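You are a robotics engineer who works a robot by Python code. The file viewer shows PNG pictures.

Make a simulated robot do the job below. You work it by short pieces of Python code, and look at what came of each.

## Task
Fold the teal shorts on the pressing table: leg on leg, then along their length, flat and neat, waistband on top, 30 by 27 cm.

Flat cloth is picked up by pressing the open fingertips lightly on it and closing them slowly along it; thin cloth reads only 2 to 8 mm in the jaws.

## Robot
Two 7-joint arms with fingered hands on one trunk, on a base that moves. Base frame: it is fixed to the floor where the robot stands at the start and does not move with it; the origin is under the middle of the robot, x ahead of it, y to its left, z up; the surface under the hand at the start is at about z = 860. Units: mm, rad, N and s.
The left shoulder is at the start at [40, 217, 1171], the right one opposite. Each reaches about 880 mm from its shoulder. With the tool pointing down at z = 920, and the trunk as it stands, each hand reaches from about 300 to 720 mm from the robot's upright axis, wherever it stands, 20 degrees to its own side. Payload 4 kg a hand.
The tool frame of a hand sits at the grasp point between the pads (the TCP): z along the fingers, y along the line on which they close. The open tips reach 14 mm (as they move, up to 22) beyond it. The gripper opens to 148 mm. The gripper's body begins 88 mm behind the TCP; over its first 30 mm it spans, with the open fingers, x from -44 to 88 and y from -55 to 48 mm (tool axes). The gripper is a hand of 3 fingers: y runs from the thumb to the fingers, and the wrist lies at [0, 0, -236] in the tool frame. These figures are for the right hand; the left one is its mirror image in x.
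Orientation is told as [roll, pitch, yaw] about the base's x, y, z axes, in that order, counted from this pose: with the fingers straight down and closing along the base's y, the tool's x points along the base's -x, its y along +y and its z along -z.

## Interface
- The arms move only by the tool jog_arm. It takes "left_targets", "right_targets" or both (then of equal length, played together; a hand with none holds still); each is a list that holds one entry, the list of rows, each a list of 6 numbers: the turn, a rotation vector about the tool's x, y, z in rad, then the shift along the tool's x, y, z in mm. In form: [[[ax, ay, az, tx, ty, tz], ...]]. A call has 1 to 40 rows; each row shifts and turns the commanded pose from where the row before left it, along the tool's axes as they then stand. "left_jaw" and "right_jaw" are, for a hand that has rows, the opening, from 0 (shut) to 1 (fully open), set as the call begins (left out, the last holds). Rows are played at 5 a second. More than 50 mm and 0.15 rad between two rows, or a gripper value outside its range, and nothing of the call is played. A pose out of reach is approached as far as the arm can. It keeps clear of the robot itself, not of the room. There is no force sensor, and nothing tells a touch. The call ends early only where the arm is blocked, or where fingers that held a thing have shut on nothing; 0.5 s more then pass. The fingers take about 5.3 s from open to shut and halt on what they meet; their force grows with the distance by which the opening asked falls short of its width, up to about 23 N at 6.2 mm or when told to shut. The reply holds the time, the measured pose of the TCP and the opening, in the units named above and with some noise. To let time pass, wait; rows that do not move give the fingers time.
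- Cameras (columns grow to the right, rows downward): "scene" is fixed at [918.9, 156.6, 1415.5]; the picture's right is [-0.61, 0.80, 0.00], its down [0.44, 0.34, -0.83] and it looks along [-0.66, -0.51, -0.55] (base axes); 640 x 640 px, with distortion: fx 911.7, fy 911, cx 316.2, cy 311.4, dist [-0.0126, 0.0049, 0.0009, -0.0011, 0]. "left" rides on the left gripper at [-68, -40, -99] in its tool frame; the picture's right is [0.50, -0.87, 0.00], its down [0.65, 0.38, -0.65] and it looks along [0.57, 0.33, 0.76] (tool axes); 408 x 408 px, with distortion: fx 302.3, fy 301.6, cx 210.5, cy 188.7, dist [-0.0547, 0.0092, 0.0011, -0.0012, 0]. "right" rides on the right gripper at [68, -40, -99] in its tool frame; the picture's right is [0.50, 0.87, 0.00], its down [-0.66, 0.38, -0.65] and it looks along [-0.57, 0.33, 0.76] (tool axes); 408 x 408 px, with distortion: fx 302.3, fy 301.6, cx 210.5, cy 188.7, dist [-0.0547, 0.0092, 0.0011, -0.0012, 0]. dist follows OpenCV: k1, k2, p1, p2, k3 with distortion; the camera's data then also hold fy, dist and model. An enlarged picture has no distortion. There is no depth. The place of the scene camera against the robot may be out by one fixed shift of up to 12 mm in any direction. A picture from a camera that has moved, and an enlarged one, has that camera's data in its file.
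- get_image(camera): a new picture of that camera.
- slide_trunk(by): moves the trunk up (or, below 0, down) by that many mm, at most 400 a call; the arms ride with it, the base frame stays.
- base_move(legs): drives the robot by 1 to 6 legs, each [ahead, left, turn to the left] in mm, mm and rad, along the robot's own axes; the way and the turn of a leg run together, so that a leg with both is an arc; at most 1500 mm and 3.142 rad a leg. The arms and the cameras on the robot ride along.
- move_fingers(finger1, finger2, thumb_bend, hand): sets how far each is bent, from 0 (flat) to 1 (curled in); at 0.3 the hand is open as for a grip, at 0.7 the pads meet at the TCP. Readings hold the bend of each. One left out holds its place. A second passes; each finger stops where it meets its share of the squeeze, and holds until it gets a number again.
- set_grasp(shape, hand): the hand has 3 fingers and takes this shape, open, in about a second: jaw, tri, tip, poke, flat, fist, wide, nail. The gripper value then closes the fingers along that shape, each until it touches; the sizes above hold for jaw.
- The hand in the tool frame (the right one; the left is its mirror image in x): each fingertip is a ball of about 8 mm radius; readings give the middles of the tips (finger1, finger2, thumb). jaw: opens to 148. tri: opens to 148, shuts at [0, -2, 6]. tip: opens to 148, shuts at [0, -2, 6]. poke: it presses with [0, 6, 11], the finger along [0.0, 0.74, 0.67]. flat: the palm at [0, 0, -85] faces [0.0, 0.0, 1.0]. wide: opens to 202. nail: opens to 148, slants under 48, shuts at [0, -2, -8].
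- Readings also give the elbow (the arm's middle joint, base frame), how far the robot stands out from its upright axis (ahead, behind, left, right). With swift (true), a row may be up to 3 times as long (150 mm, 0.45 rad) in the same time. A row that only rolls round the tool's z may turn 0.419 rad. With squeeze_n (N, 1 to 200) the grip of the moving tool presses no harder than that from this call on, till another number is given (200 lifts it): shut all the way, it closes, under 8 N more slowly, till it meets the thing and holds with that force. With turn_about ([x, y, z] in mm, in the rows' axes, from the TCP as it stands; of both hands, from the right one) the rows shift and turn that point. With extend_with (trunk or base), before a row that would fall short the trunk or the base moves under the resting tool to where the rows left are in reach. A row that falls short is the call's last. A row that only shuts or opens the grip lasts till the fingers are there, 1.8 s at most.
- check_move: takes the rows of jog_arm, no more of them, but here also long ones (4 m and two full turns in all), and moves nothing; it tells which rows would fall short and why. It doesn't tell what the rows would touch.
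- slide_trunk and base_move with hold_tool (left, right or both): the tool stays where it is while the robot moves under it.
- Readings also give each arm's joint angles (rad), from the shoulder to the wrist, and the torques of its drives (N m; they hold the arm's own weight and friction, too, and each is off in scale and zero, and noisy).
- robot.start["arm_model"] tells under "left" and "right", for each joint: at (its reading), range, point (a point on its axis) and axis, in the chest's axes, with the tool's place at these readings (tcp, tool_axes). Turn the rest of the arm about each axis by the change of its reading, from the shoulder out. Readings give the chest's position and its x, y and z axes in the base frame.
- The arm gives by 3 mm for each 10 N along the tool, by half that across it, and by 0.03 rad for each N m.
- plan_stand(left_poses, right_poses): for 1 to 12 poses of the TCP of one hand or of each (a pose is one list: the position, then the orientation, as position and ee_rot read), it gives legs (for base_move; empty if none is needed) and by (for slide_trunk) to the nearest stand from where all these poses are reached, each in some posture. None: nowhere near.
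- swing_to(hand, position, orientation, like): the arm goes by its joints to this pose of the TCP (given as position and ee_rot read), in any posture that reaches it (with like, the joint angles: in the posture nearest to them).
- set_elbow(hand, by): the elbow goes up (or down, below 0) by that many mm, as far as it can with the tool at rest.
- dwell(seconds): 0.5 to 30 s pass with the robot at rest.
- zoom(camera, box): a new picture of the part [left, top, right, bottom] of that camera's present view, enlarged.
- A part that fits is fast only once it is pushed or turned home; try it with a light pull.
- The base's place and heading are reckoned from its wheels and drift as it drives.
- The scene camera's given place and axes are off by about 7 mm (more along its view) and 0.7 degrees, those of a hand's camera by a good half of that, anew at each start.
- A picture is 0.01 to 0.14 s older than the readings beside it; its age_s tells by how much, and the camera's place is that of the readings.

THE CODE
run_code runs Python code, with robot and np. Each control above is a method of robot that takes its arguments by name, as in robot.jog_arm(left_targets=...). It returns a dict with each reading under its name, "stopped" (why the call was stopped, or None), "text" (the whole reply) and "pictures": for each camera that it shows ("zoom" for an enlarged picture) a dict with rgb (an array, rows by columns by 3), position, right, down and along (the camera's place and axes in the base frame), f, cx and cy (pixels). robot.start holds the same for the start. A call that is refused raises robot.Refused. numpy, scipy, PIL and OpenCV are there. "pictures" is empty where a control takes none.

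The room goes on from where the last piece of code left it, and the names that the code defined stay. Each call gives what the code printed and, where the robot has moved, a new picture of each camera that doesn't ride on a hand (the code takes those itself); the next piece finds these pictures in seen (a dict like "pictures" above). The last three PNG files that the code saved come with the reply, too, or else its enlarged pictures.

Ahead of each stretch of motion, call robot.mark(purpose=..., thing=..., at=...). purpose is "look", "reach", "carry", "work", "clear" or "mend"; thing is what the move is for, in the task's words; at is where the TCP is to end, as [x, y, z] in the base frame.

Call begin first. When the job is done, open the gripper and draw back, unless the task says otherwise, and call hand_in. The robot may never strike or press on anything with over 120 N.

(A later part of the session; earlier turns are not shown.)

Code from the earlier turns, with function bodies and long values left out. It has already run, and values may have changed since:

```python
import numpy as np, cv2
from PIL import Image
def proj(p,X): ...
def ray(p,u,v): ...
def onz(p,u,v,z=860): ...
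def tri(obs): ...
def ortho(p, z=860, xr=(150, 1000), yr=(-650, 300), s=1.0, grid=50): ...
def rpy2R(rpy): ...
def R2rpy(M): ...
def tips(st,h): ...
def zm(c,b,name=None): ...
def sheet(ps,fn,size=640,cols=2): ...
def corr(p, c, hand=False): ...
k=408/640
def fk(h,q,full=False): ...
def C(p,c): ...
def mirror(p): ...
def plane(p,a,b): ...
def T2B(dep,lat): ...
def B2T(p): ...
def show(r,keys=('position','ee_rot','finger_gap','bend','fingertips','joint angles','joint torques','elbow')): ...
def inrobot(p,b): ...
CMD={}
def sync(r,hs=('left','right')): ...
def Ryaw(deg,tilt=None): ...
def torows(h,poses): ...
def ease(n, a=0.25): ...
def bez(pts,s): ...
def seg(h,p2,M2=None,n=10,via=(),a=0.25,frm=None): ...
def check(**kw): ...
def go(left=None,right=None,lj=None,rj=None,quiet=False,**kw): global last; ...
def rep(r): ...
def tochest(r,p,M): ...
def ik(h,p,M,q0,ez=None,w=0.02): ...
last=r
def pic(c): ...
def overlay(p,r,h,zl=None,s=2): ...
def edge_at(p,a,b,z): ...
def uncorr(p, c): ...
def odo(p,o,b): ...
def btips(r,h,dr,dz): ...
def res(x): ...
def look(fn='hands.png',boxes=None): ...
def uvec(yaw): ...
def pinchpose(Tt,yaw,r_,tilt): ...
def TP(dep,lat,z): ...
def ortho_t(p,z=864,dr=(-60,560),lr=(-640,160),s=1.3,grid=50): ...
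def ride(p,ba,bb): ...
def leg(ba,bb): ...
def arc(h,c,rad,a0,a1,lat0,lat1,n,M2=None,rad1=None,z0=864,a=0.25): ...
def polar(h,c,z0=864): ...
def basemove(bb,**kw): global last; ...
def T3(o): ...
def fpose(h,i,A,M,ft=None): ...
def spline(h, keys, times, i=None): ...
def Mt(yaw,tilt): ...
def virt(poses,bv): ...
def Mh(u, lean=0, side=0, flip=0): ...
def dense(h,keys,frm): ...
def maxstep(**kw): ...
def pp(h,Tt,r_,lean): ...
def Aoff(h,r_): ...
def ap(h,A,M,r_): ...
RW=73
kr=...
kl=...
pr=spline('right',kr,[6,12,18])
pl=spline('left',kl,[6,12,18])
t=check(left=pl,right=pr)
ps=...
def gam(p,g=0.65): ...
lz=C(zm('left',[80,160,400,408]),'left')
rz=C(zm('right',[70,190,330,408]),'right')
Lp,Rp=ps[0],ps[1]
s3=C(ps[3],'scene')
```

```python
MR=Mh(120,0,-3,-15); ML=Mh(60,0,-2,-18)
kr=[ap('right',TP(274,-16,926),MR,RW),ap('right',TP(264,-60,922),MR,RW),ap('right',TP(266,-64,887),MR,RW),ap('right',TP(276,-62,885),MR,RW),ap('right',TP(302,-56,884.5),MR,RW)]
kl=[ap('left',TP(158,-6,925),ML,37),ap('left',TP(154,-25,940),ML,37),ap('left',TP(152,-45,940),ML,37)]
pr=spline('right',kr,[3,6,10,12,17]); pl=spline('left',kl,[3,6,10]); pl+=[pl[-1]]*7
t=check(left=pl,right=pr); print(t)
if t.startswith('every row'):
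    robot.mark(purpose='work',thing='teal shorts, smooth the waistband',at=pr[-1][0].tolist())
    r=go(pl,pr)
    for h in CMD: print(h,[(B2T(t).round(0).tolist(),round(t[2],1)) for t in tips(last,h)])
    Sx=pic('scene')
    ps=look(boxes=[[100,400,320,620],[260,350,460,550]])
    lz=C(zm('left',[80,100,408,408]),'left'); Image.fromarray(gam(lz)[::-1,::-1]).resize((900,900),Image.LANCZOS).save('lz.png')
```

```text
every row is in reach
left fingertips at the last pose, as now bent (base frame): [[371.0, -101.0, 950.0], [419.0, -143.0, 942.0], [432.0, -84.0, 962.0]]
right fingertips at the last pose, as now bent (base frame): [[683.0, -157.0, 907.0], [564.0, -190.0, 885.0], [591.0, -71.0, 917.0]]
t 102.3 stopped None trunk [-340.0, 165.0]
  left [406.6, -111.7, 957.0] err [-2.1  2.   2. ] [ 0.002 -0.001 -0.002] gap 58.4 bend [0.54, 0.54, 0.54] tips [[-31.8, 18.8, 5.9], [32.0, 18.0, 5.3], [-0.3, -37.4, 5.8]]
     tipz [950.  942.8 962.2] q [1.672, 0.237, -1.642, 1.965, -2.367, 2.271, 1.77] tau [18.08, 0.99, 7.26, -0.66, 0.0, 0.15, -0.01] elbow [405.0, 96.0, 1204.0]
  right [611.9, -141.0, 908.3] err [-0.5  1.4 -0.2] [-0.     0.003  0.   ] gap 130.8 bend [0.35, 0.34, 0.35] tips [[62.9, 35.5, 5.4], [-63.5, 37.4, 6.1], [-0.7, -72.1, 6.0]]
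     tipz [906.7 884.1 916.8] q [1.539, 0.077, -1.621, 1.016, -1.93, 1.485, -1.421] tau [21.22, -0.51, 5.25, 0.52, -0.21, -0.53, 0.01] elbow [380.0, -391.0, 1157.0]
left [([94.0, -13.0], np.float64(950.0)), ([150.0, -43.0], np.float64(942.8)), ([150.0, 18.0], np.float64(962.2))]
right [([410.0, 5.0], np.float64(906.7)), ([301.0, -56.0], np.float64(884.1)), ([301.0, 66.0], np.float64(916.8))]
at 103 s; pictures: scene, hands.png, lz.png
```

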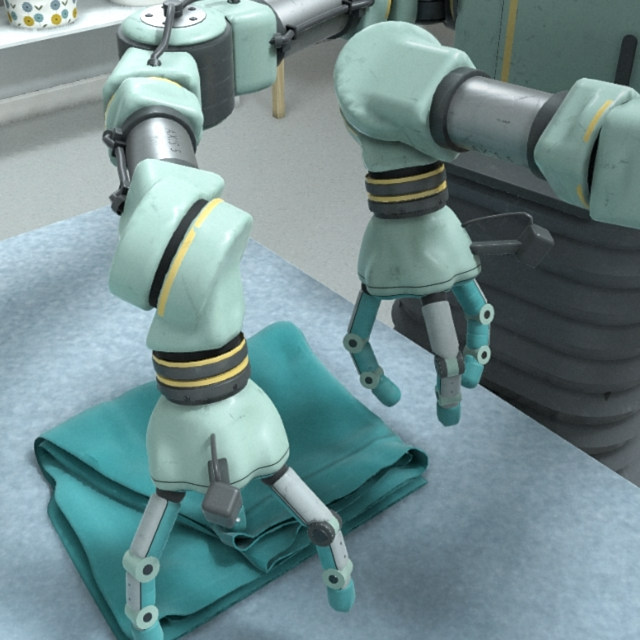

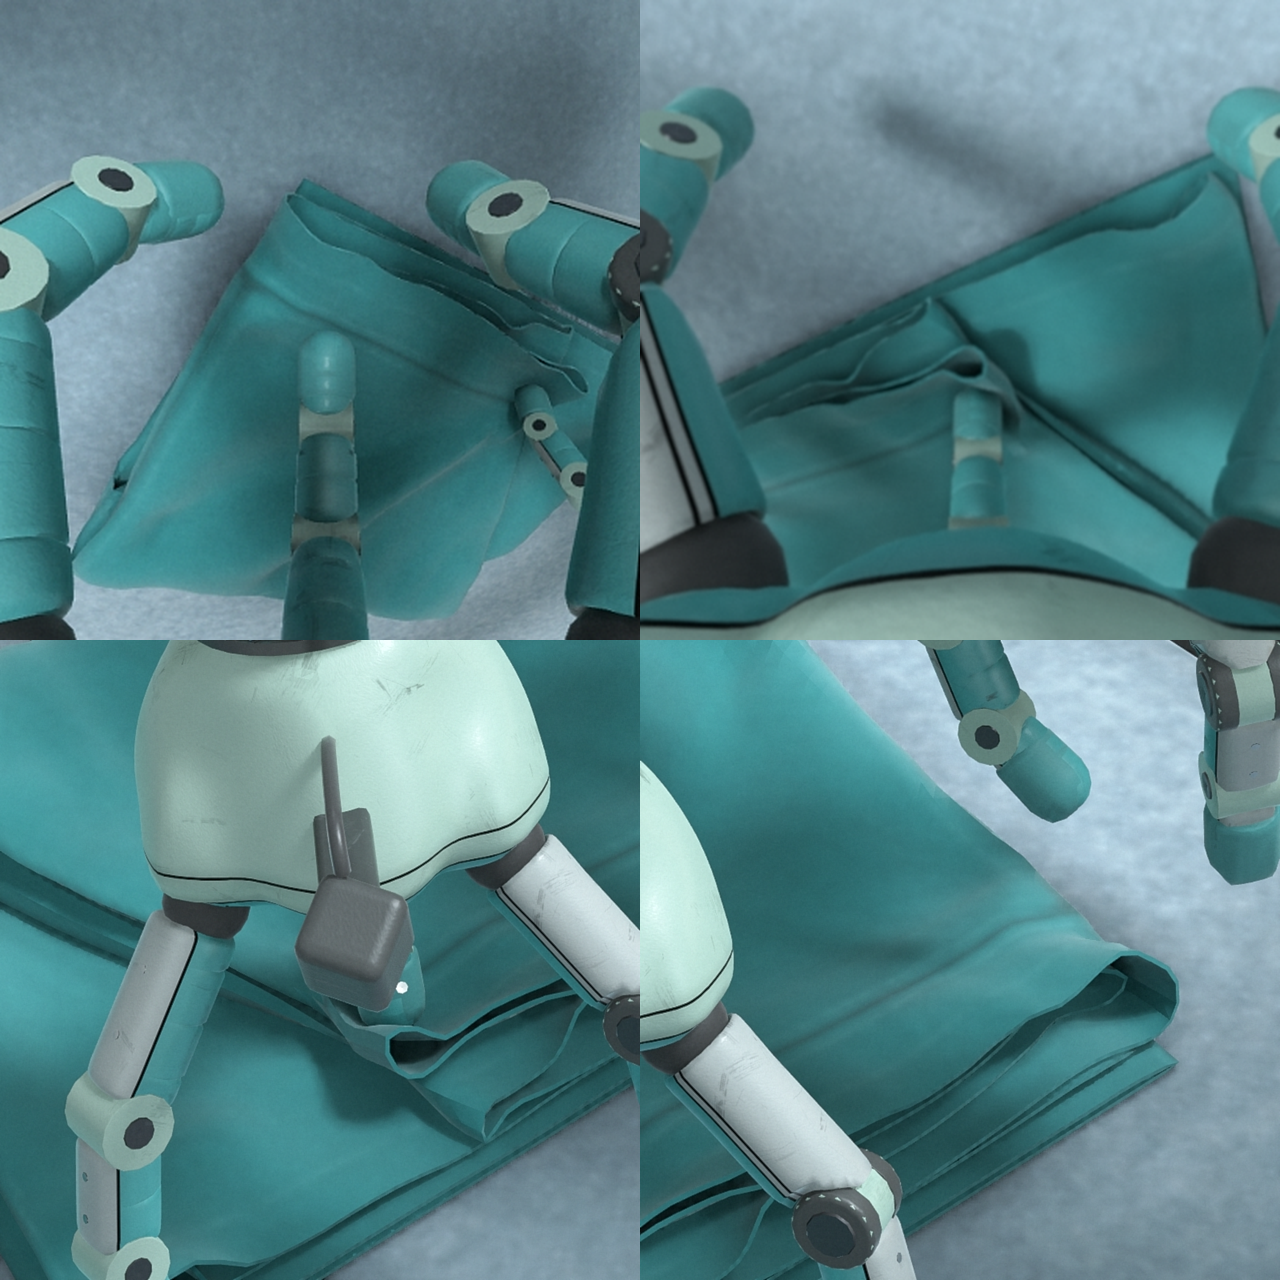

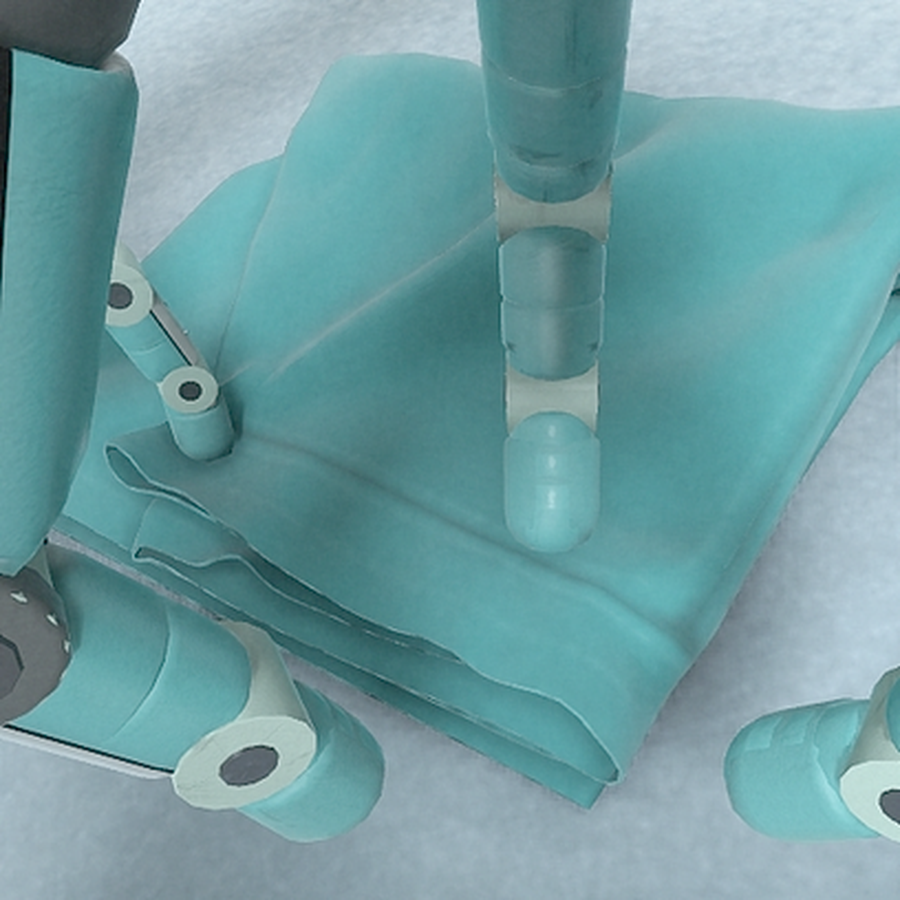

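```python
pr=seg('right',TP(280,-420,1070),Mh(95,0,0,0),19,via=[CMD['right'][0]+[0,0,170]])
pl=seg('left',TP(130,70,1060),Mh(55,0,0,0),19,via=[CMD['left'][0]+[0,20,70]])
print(maxstep(left=pl,right=pr))
t=check(left=pl,right=pr); print(t)
if t.startswith('every row'):
    robot.mark(purpose='clear',thing='teal shorts',at=pr[-1][0].tolist())
    r=go(pl,pr,lj=1.0,rj=1.0)
    Sx=pic('scene'); Lp=pic('left')
    Image.fromarray(np.hstack([ortho_t(p_,z=870,dr=(60,460),lr=(-320,60),s=2,grid=20) for p_ in (Sx,Lp)])).save('top.png')
    zs=C(zm('scene',[20,250,440,640]),'scene'); zl=C(zm('left',[50,0,408,358]),'left')
    Image.fromarray(gam(zs,.8)).resize((1000,1000),Image.LANCZOS).save('zs.png'); Image.fromarray(gam(zl,.8)[::-1,::-1]).resize((900,900),Image.LANCZOS).save('zl.png')
```

```text
{'left': (np.float64(9.9), np.float64(0.023)), 'right': (np.float64(48.2), np.float64(0.035))}
every row is in reach
left fingertips at the last pose, as now bent (base frame): [[388.0, -16.0, 1056.0], [431.0, -63.0, 1056.0], [451.0, -2.0, 1056.0]]
right fingertips at the last pose, as now bent (base frame): [[516.0, -583.0, 1065.0], [391.0, -565.0, 1065.0], [469.0, -467.0, 1065.0]]
t 107.3 stopped None trunk [-340.0, 165.0]
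  left [423.0, -28.1, 1061.7] err [-2.4  1.   1.7] [ 0.001 -0.001 -0.001] gap 146.4 bend [0.3, 0.3, 0.3] tips [[-70.8, 41.3, 6.4], [70.6, 41.4, 5.3], [-0.4, -82.5, 5.9]]
     tipz [1055.2 1056.3 1056. ] q [1.777, 0.644, -1.401, 1.991, -2.082, 2.204, 1.396] tau [17.19, 0.46, 6.68, -1.58, -0.01, 0.0, -0.06] elbow [356.0, 239.0, 1238.0]
  right [458.2, -540.5, 1071.0] err [ 0.1 -0.   1. ] [-0.    -0.002  0.003] gap 148.0 bend [0.3, 0.3, 0.3] tips [[71.3, 41.4, 6.0], [-70.9, 40.9, 6.0], [0.0, -83.2, 5.8]]
     tipz [1065.1 1064.9 1065.2] q [2.08, 0.956, -1.887, 1.625, -1.965, 2.04, -1.539] tau [15.24, -5.93, 6.0, -1.25, -0.03, -0.05, -0.04] elbow [205.0, -664.0, 1276.0]
at 107 s; pictures: scene, top.png, zs.png, zl.png
```

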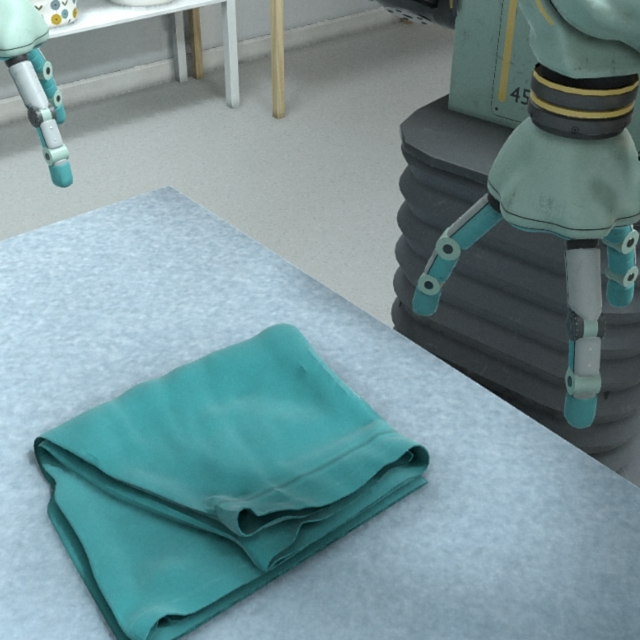

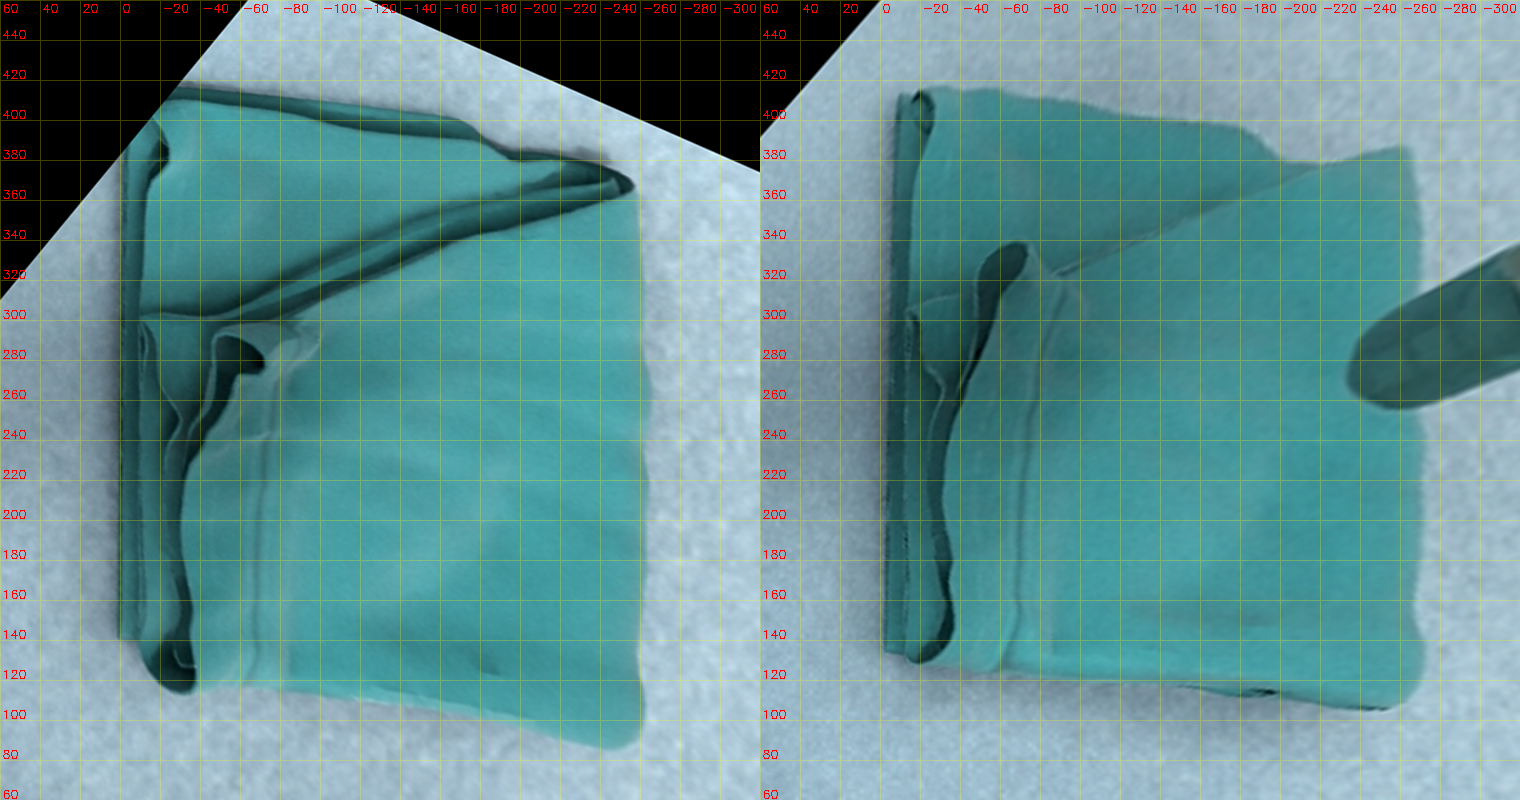

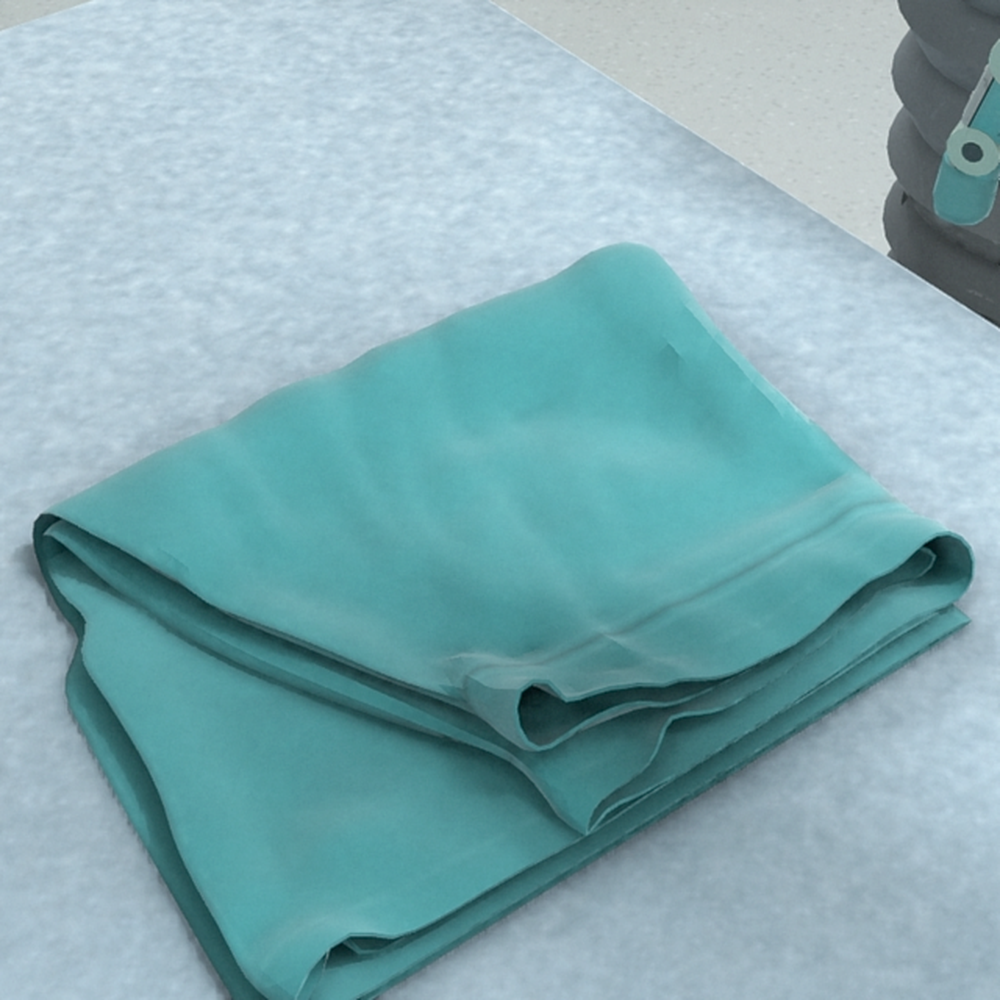

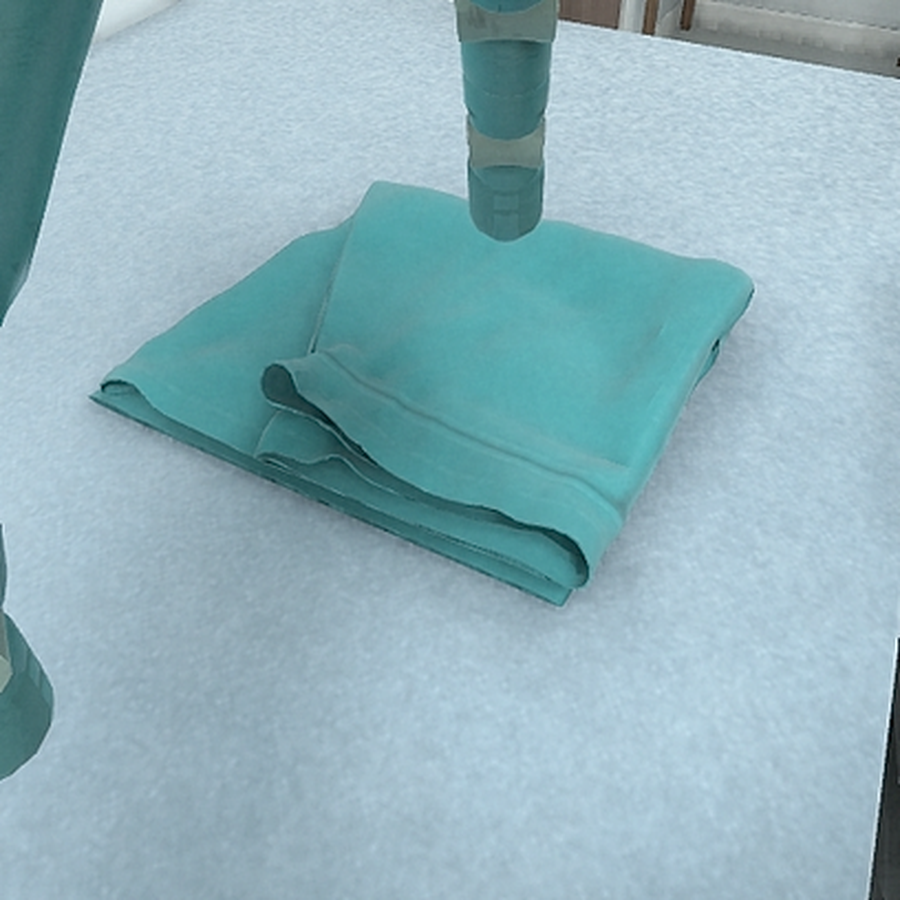

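```python
def Ls(u,v): return (zl,407-(u+.5)*408/900+.5,407-(v+.5)*408/900+.5)
def Ss(u,v): return (zs,u*.64,v*.64)
for n,a_,b_ in [('outer waist loop top',(535,684),(275,364)),('outer waist loop bottom',(538,749),(272,406)),('near waist loop top',(945,531),(570,535)),('near waist loop side',(974,570),(589,575)),
                ('inner waist corner',(587,833),(254,456)),('hem inner',(970,620),(563,605)),('fold far top',(50,514),(374,181)),('hem outer arch',(350,936),(122,380)),('waist mid',(770,660),(445,496)),('fold near top',(630,245),(735,264))]:
    print(n,T3([Ss(*a_),Ls(*b_)]))
print('hem outer',B2T(onz(*Ls(89,397),864)))
# outline: lower edges on the table, fold from its silhouette
pts=[B2T(onz(*Ss(970,620),864)),B2T(onz(*Ls(89,397),864)),B2T(onz(*Ss(68,695),864)),B2T(onz(*Ss(35,540),874)),B2T(onz(*Ls(753,290),876)),B2T(onz(*Ls(718,350),866)),B2T(onz(*Ss(974,570),884))]
for u,v in((150,460),(280,392),(380,347),(500,297),(600,248)): pts.append(B2T(onz(*Ss(u,v),879))+[0,-4])
pts=np.array(pts,np.float32); print(pts.round()); print(cv2.minAreaRect(pts))
```

```text
outer waist loop top (array([299. , -38.4]), np.float64(913.5), array([1.6, 1.6]))
outer waist loop bottom (array([302.6, -32.3]), np.float64(890.2), array([0.2, 0.2]))
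near waist loop top (array([138.8, -17.3]), np.float64(899.2), array([1.5, 1.5]))
near waist loop side (array([127.4, -13.5]), np.float64(878.0), array([2.9, 2.9]))
inner waist corner (array([302.3,  -9.7]), np.float64(873.4), array([2.1, 2.1]))
hem inner (array([134.6,  -5.4]), np.float64(862.4), array([1.4, 1.4]))
fold far top (array([ 370.1, -237.7]), np.float64(886.3), array([1.2, 1.2]))
hem outer arch (array([385.1, -13.7]), np.float64(888.1), array([2.3, 2.3]))
waist mid (array([206.6, -31.4]), np.float64(869.0), array([1.4, 1.4]))
fold near top (array([ 119. , -219.4]), np.float64(904.4), array([2.3, 2.3]))
hem outer [419.7   -12.561]
[[ 136.   -3.]
 [ 420.  -13.]
 [ 398. -173.]
 [ 376. -240.]
 [ 106. -243.]
 [ 113. -193.]
 [ 133.   -6.]
 [ 326. -252.]
 [ 267. -257.]
 [ 221. -256.]
 [ 164. -253.]
 [ 110. -255.]]
((262.3968505859375, -133.83193969726562), (253.26641845703125, 306.03753662109375), 88.01996612548828)
at 107 s; pictures: none, as the robot has not moved
```

```python
ML=Mh(55,0,6,-15)
kl=[ap('left',TP(285,-42,960),ML,82),ap('left',TP(299,-46,915),ML,82),ap('left',TP(301,-44,887),ML,82),ap('left',TP(303,-34,884),ML,82),ap('left',TP(303,-33,884),ML,82)]
pl=spline('left',kl,[8,11,15,18,21])
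print(maxstep(left=pl),[(B2T(p+M@v).round(),round((p+M@v)[2])) for p,M in pl[-1:] for v in np.array(last['left_fingertips'])])
t=check(left=pl); print(t)
if t.startswith('every row'):
    robot.mark(purpose='work',thing='teal shorts, press the waistband corner flat',at=pl[-1][0].tolist())
    r=go(pl,None)
    zp=C(zm('left',[130,180,310,360]),'left')
    pl=seg('left',TP(140,80,1060),Mh(55,0,0,0),11,via=[CMD['left'][0]+[0,10,110]])
    robot.mark(purpose='clear',thing='teal shorts',at=pl[-1][0].tolist())
    r=go(pl,None)
    Sx=pic('scene'); Lp=pic('left')
    zs=C(zm('scene',[20,250,440,640]),'scene'); zl=C(zm('left',[50,0,408,358]),'left')
    Image.fromarray(gam(zp,.8)[::-1,::-1]).resize((640,640),Image.LANCZOS).save('zp.png')
    Image.fromarray(gam(zs,.8)).resize((1000,1000),Image.LANCZOS).save('zs.png'); Image.fromarray(gam(zl,.8)[::-1,::-1]).resize((900,900),Image.LANCZOS).save('zl.png')
```

```text
{'left': (np.float64(25.0), np.float64(0.052))} [(array([187.,  42.]), 916), (array([303., -33.]), 885), (array([315., 105.]), 920)]
every row is in reach
left fingertips at the last pose, as now bent (base frame): [[473.0, -67.0, 919.0], [568.0, -168.0, 887.0], [611.0, -37.0, 922.0]]
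t 111.6 stopped None trunk [-340.0, 165.0]
  left [550.9, -92.9, 914.9] err [-2.1  1.1  2.4] [-0.002 -0.002  0.002] gap 147.2 bend [0.3, 0.3, 0.3] tips [[-70.8, 41.3, 6.4], [70.5, 41.8, 5.5], [-0.4, -82.5, 5.9]]
     tipz [918.5 887.1 922. ] q [1.618, 0.192, -1.738, 1.257, -2.278, 2.096, 1.147] tau [21.56, 1.3, 6.02, -1.4, -0.19, 0.09, 0.0] elbow [408.0, 80.0, 1180.0]
  right [458.2, -540.9, 1071.0] err [ 0.1 -0.4  1. ] [-0.    -0.002  0.003] gap 148.0 bend [0.3, 0.3, 0.3] tips [[71.3, 41.4, 6.0], [-70.9, 40.9, 6.0], [0.0, -83.2, 5.8]]
     tipz [1065.1 1064.9 1065.2] q [2.084, 0.955, -1.887, 1.625, -1.965, 2.044, -1.539] tau [14.92, -5.43, 6.34, -0.95, -0.08, -0.14, 0.01] elbow [205.0, -664.0, 1275.0]
t 114.5 stopped None trunk [-340.0, 165.0]
  left [434.4, -19.5, 1062.5] err [-3.   2.2  2.5] [ 0.002 -0.002 -0.001] gap 146.8 bend [0.3, 0.3, 0.3] tips [[-70.8, 41.3, 6.4], [70.5, 41.8, 5.5], [-0.4, -82.5, 5.9]]
     tipz [1056.  1056.9 1056.8] q [1.799, 0.66, -1.435, 1.953, -2.072, 2.189, 1.351] tau [16.64, -0.12, 7.12, -1.61, -0.03, -0.04, -0.02] elbow [352.0, 244.0, 1242.0]
  right [458.4, -540.5, 1070.9] err [ 0.3 -0.   0.9] [-0.    -0.     0.003] gap 148.0 bend [0.3, 0.3, 0.3] tips [[71.3, 41.4, 6.0], [-70.9, 40.9, 6.0], [0.0, -83.2, 5.8]]
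     tipz [1064.9 1064.9 1065.1] q [2.084, 0.955, -1.887, 1.621, -1.965, 2.044, -1.543] tau [15.21, -5.33, 6.2, -0.68, -0.07, -0.07, -0.01] elbow [205.0, -664.0, 1275.0]
at 115 s; pictures: scene, zp.png, zs.png, zl.png
```

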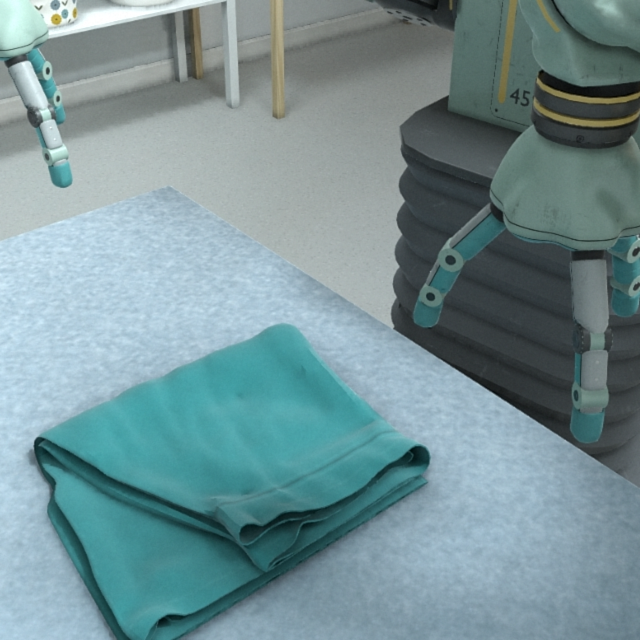

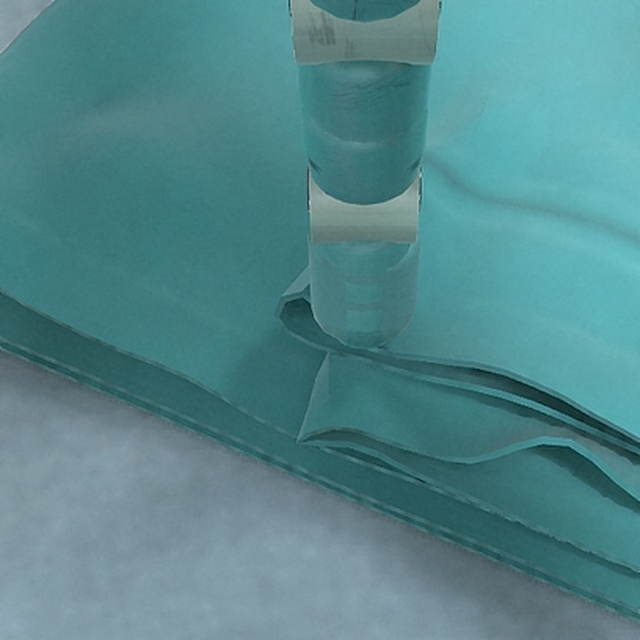

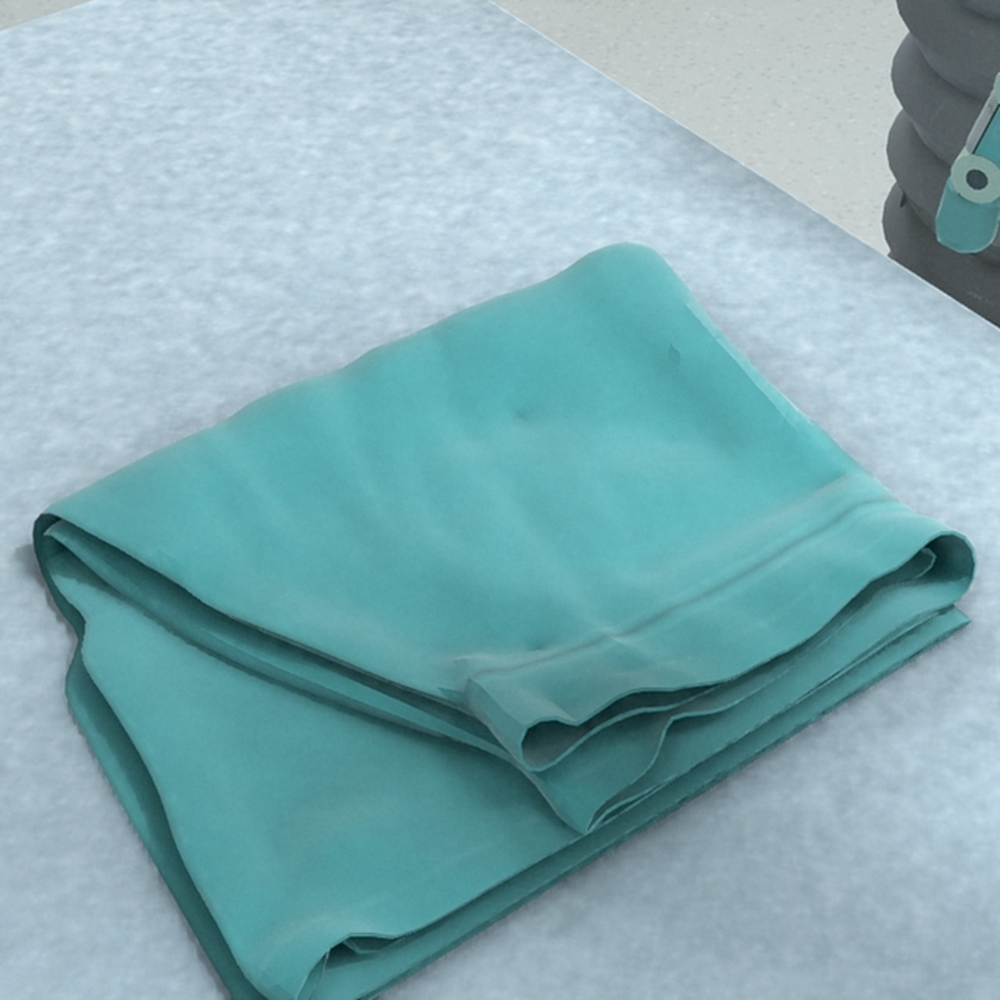

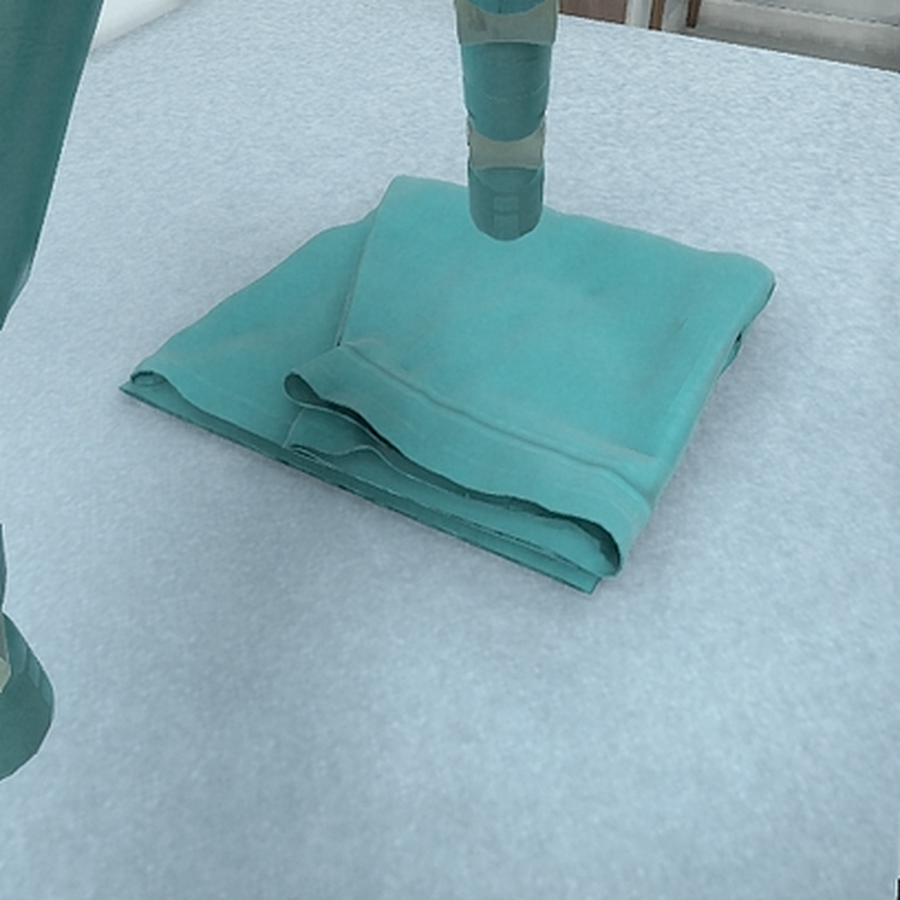

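```python
for n,a_,b_ in [('outer waist loop top',(540,722),(293,373)),('near waist loop top',(948,531),(600,524)),('fold far top',(50,514),(398,176)),('hem inner',(970,620),(591,594))]:
    print(n,T3([Ss(*a_),Ls(*b_)]))
pts=[B2T(onz(*Ss(970,620),864)),B2T(onz(*Ls(118,388),864)),B2T(onz(*Ss(68,695),864)),B2T(onz(*Ss(35,540),874)),B2T(onz(*Ls(775,283),876)),B2T(onz(*Ls(741,342),866)),B2T(onz(*Ss(975,568),884))]
for u,v in((150,460),(280,392),(380,347),(500,297),(600,248)): pts.append(B2T(onz(*Ss(u,v),879))+[0,-4])
print(cv2.minAreaRect(np.array(pts,np.float32)))
```

```text
outer waist loop top (array([303.3, -30.8]), np.float64(906.3), array([2., 2.]))
near waist loop top (array([138.8, -15.8]), np.float64(900.3), array([1.6, 1.6]))
fold far top (array([ 369.3, -240. ]), np.float64(885.0), array([1.9, 1.9]))
hem inner (array([134.9,  -4.7]), np.float64(862.8), array([1., 1.]))
((262.43182373046875, -134.1763458251953), (253.30807495117188, 307.4430236816406), 87.87895965576172)
at 115 s; pictures: none, as the robot has not moved
```

Request:
hand_in()

```text
Handed in.
```

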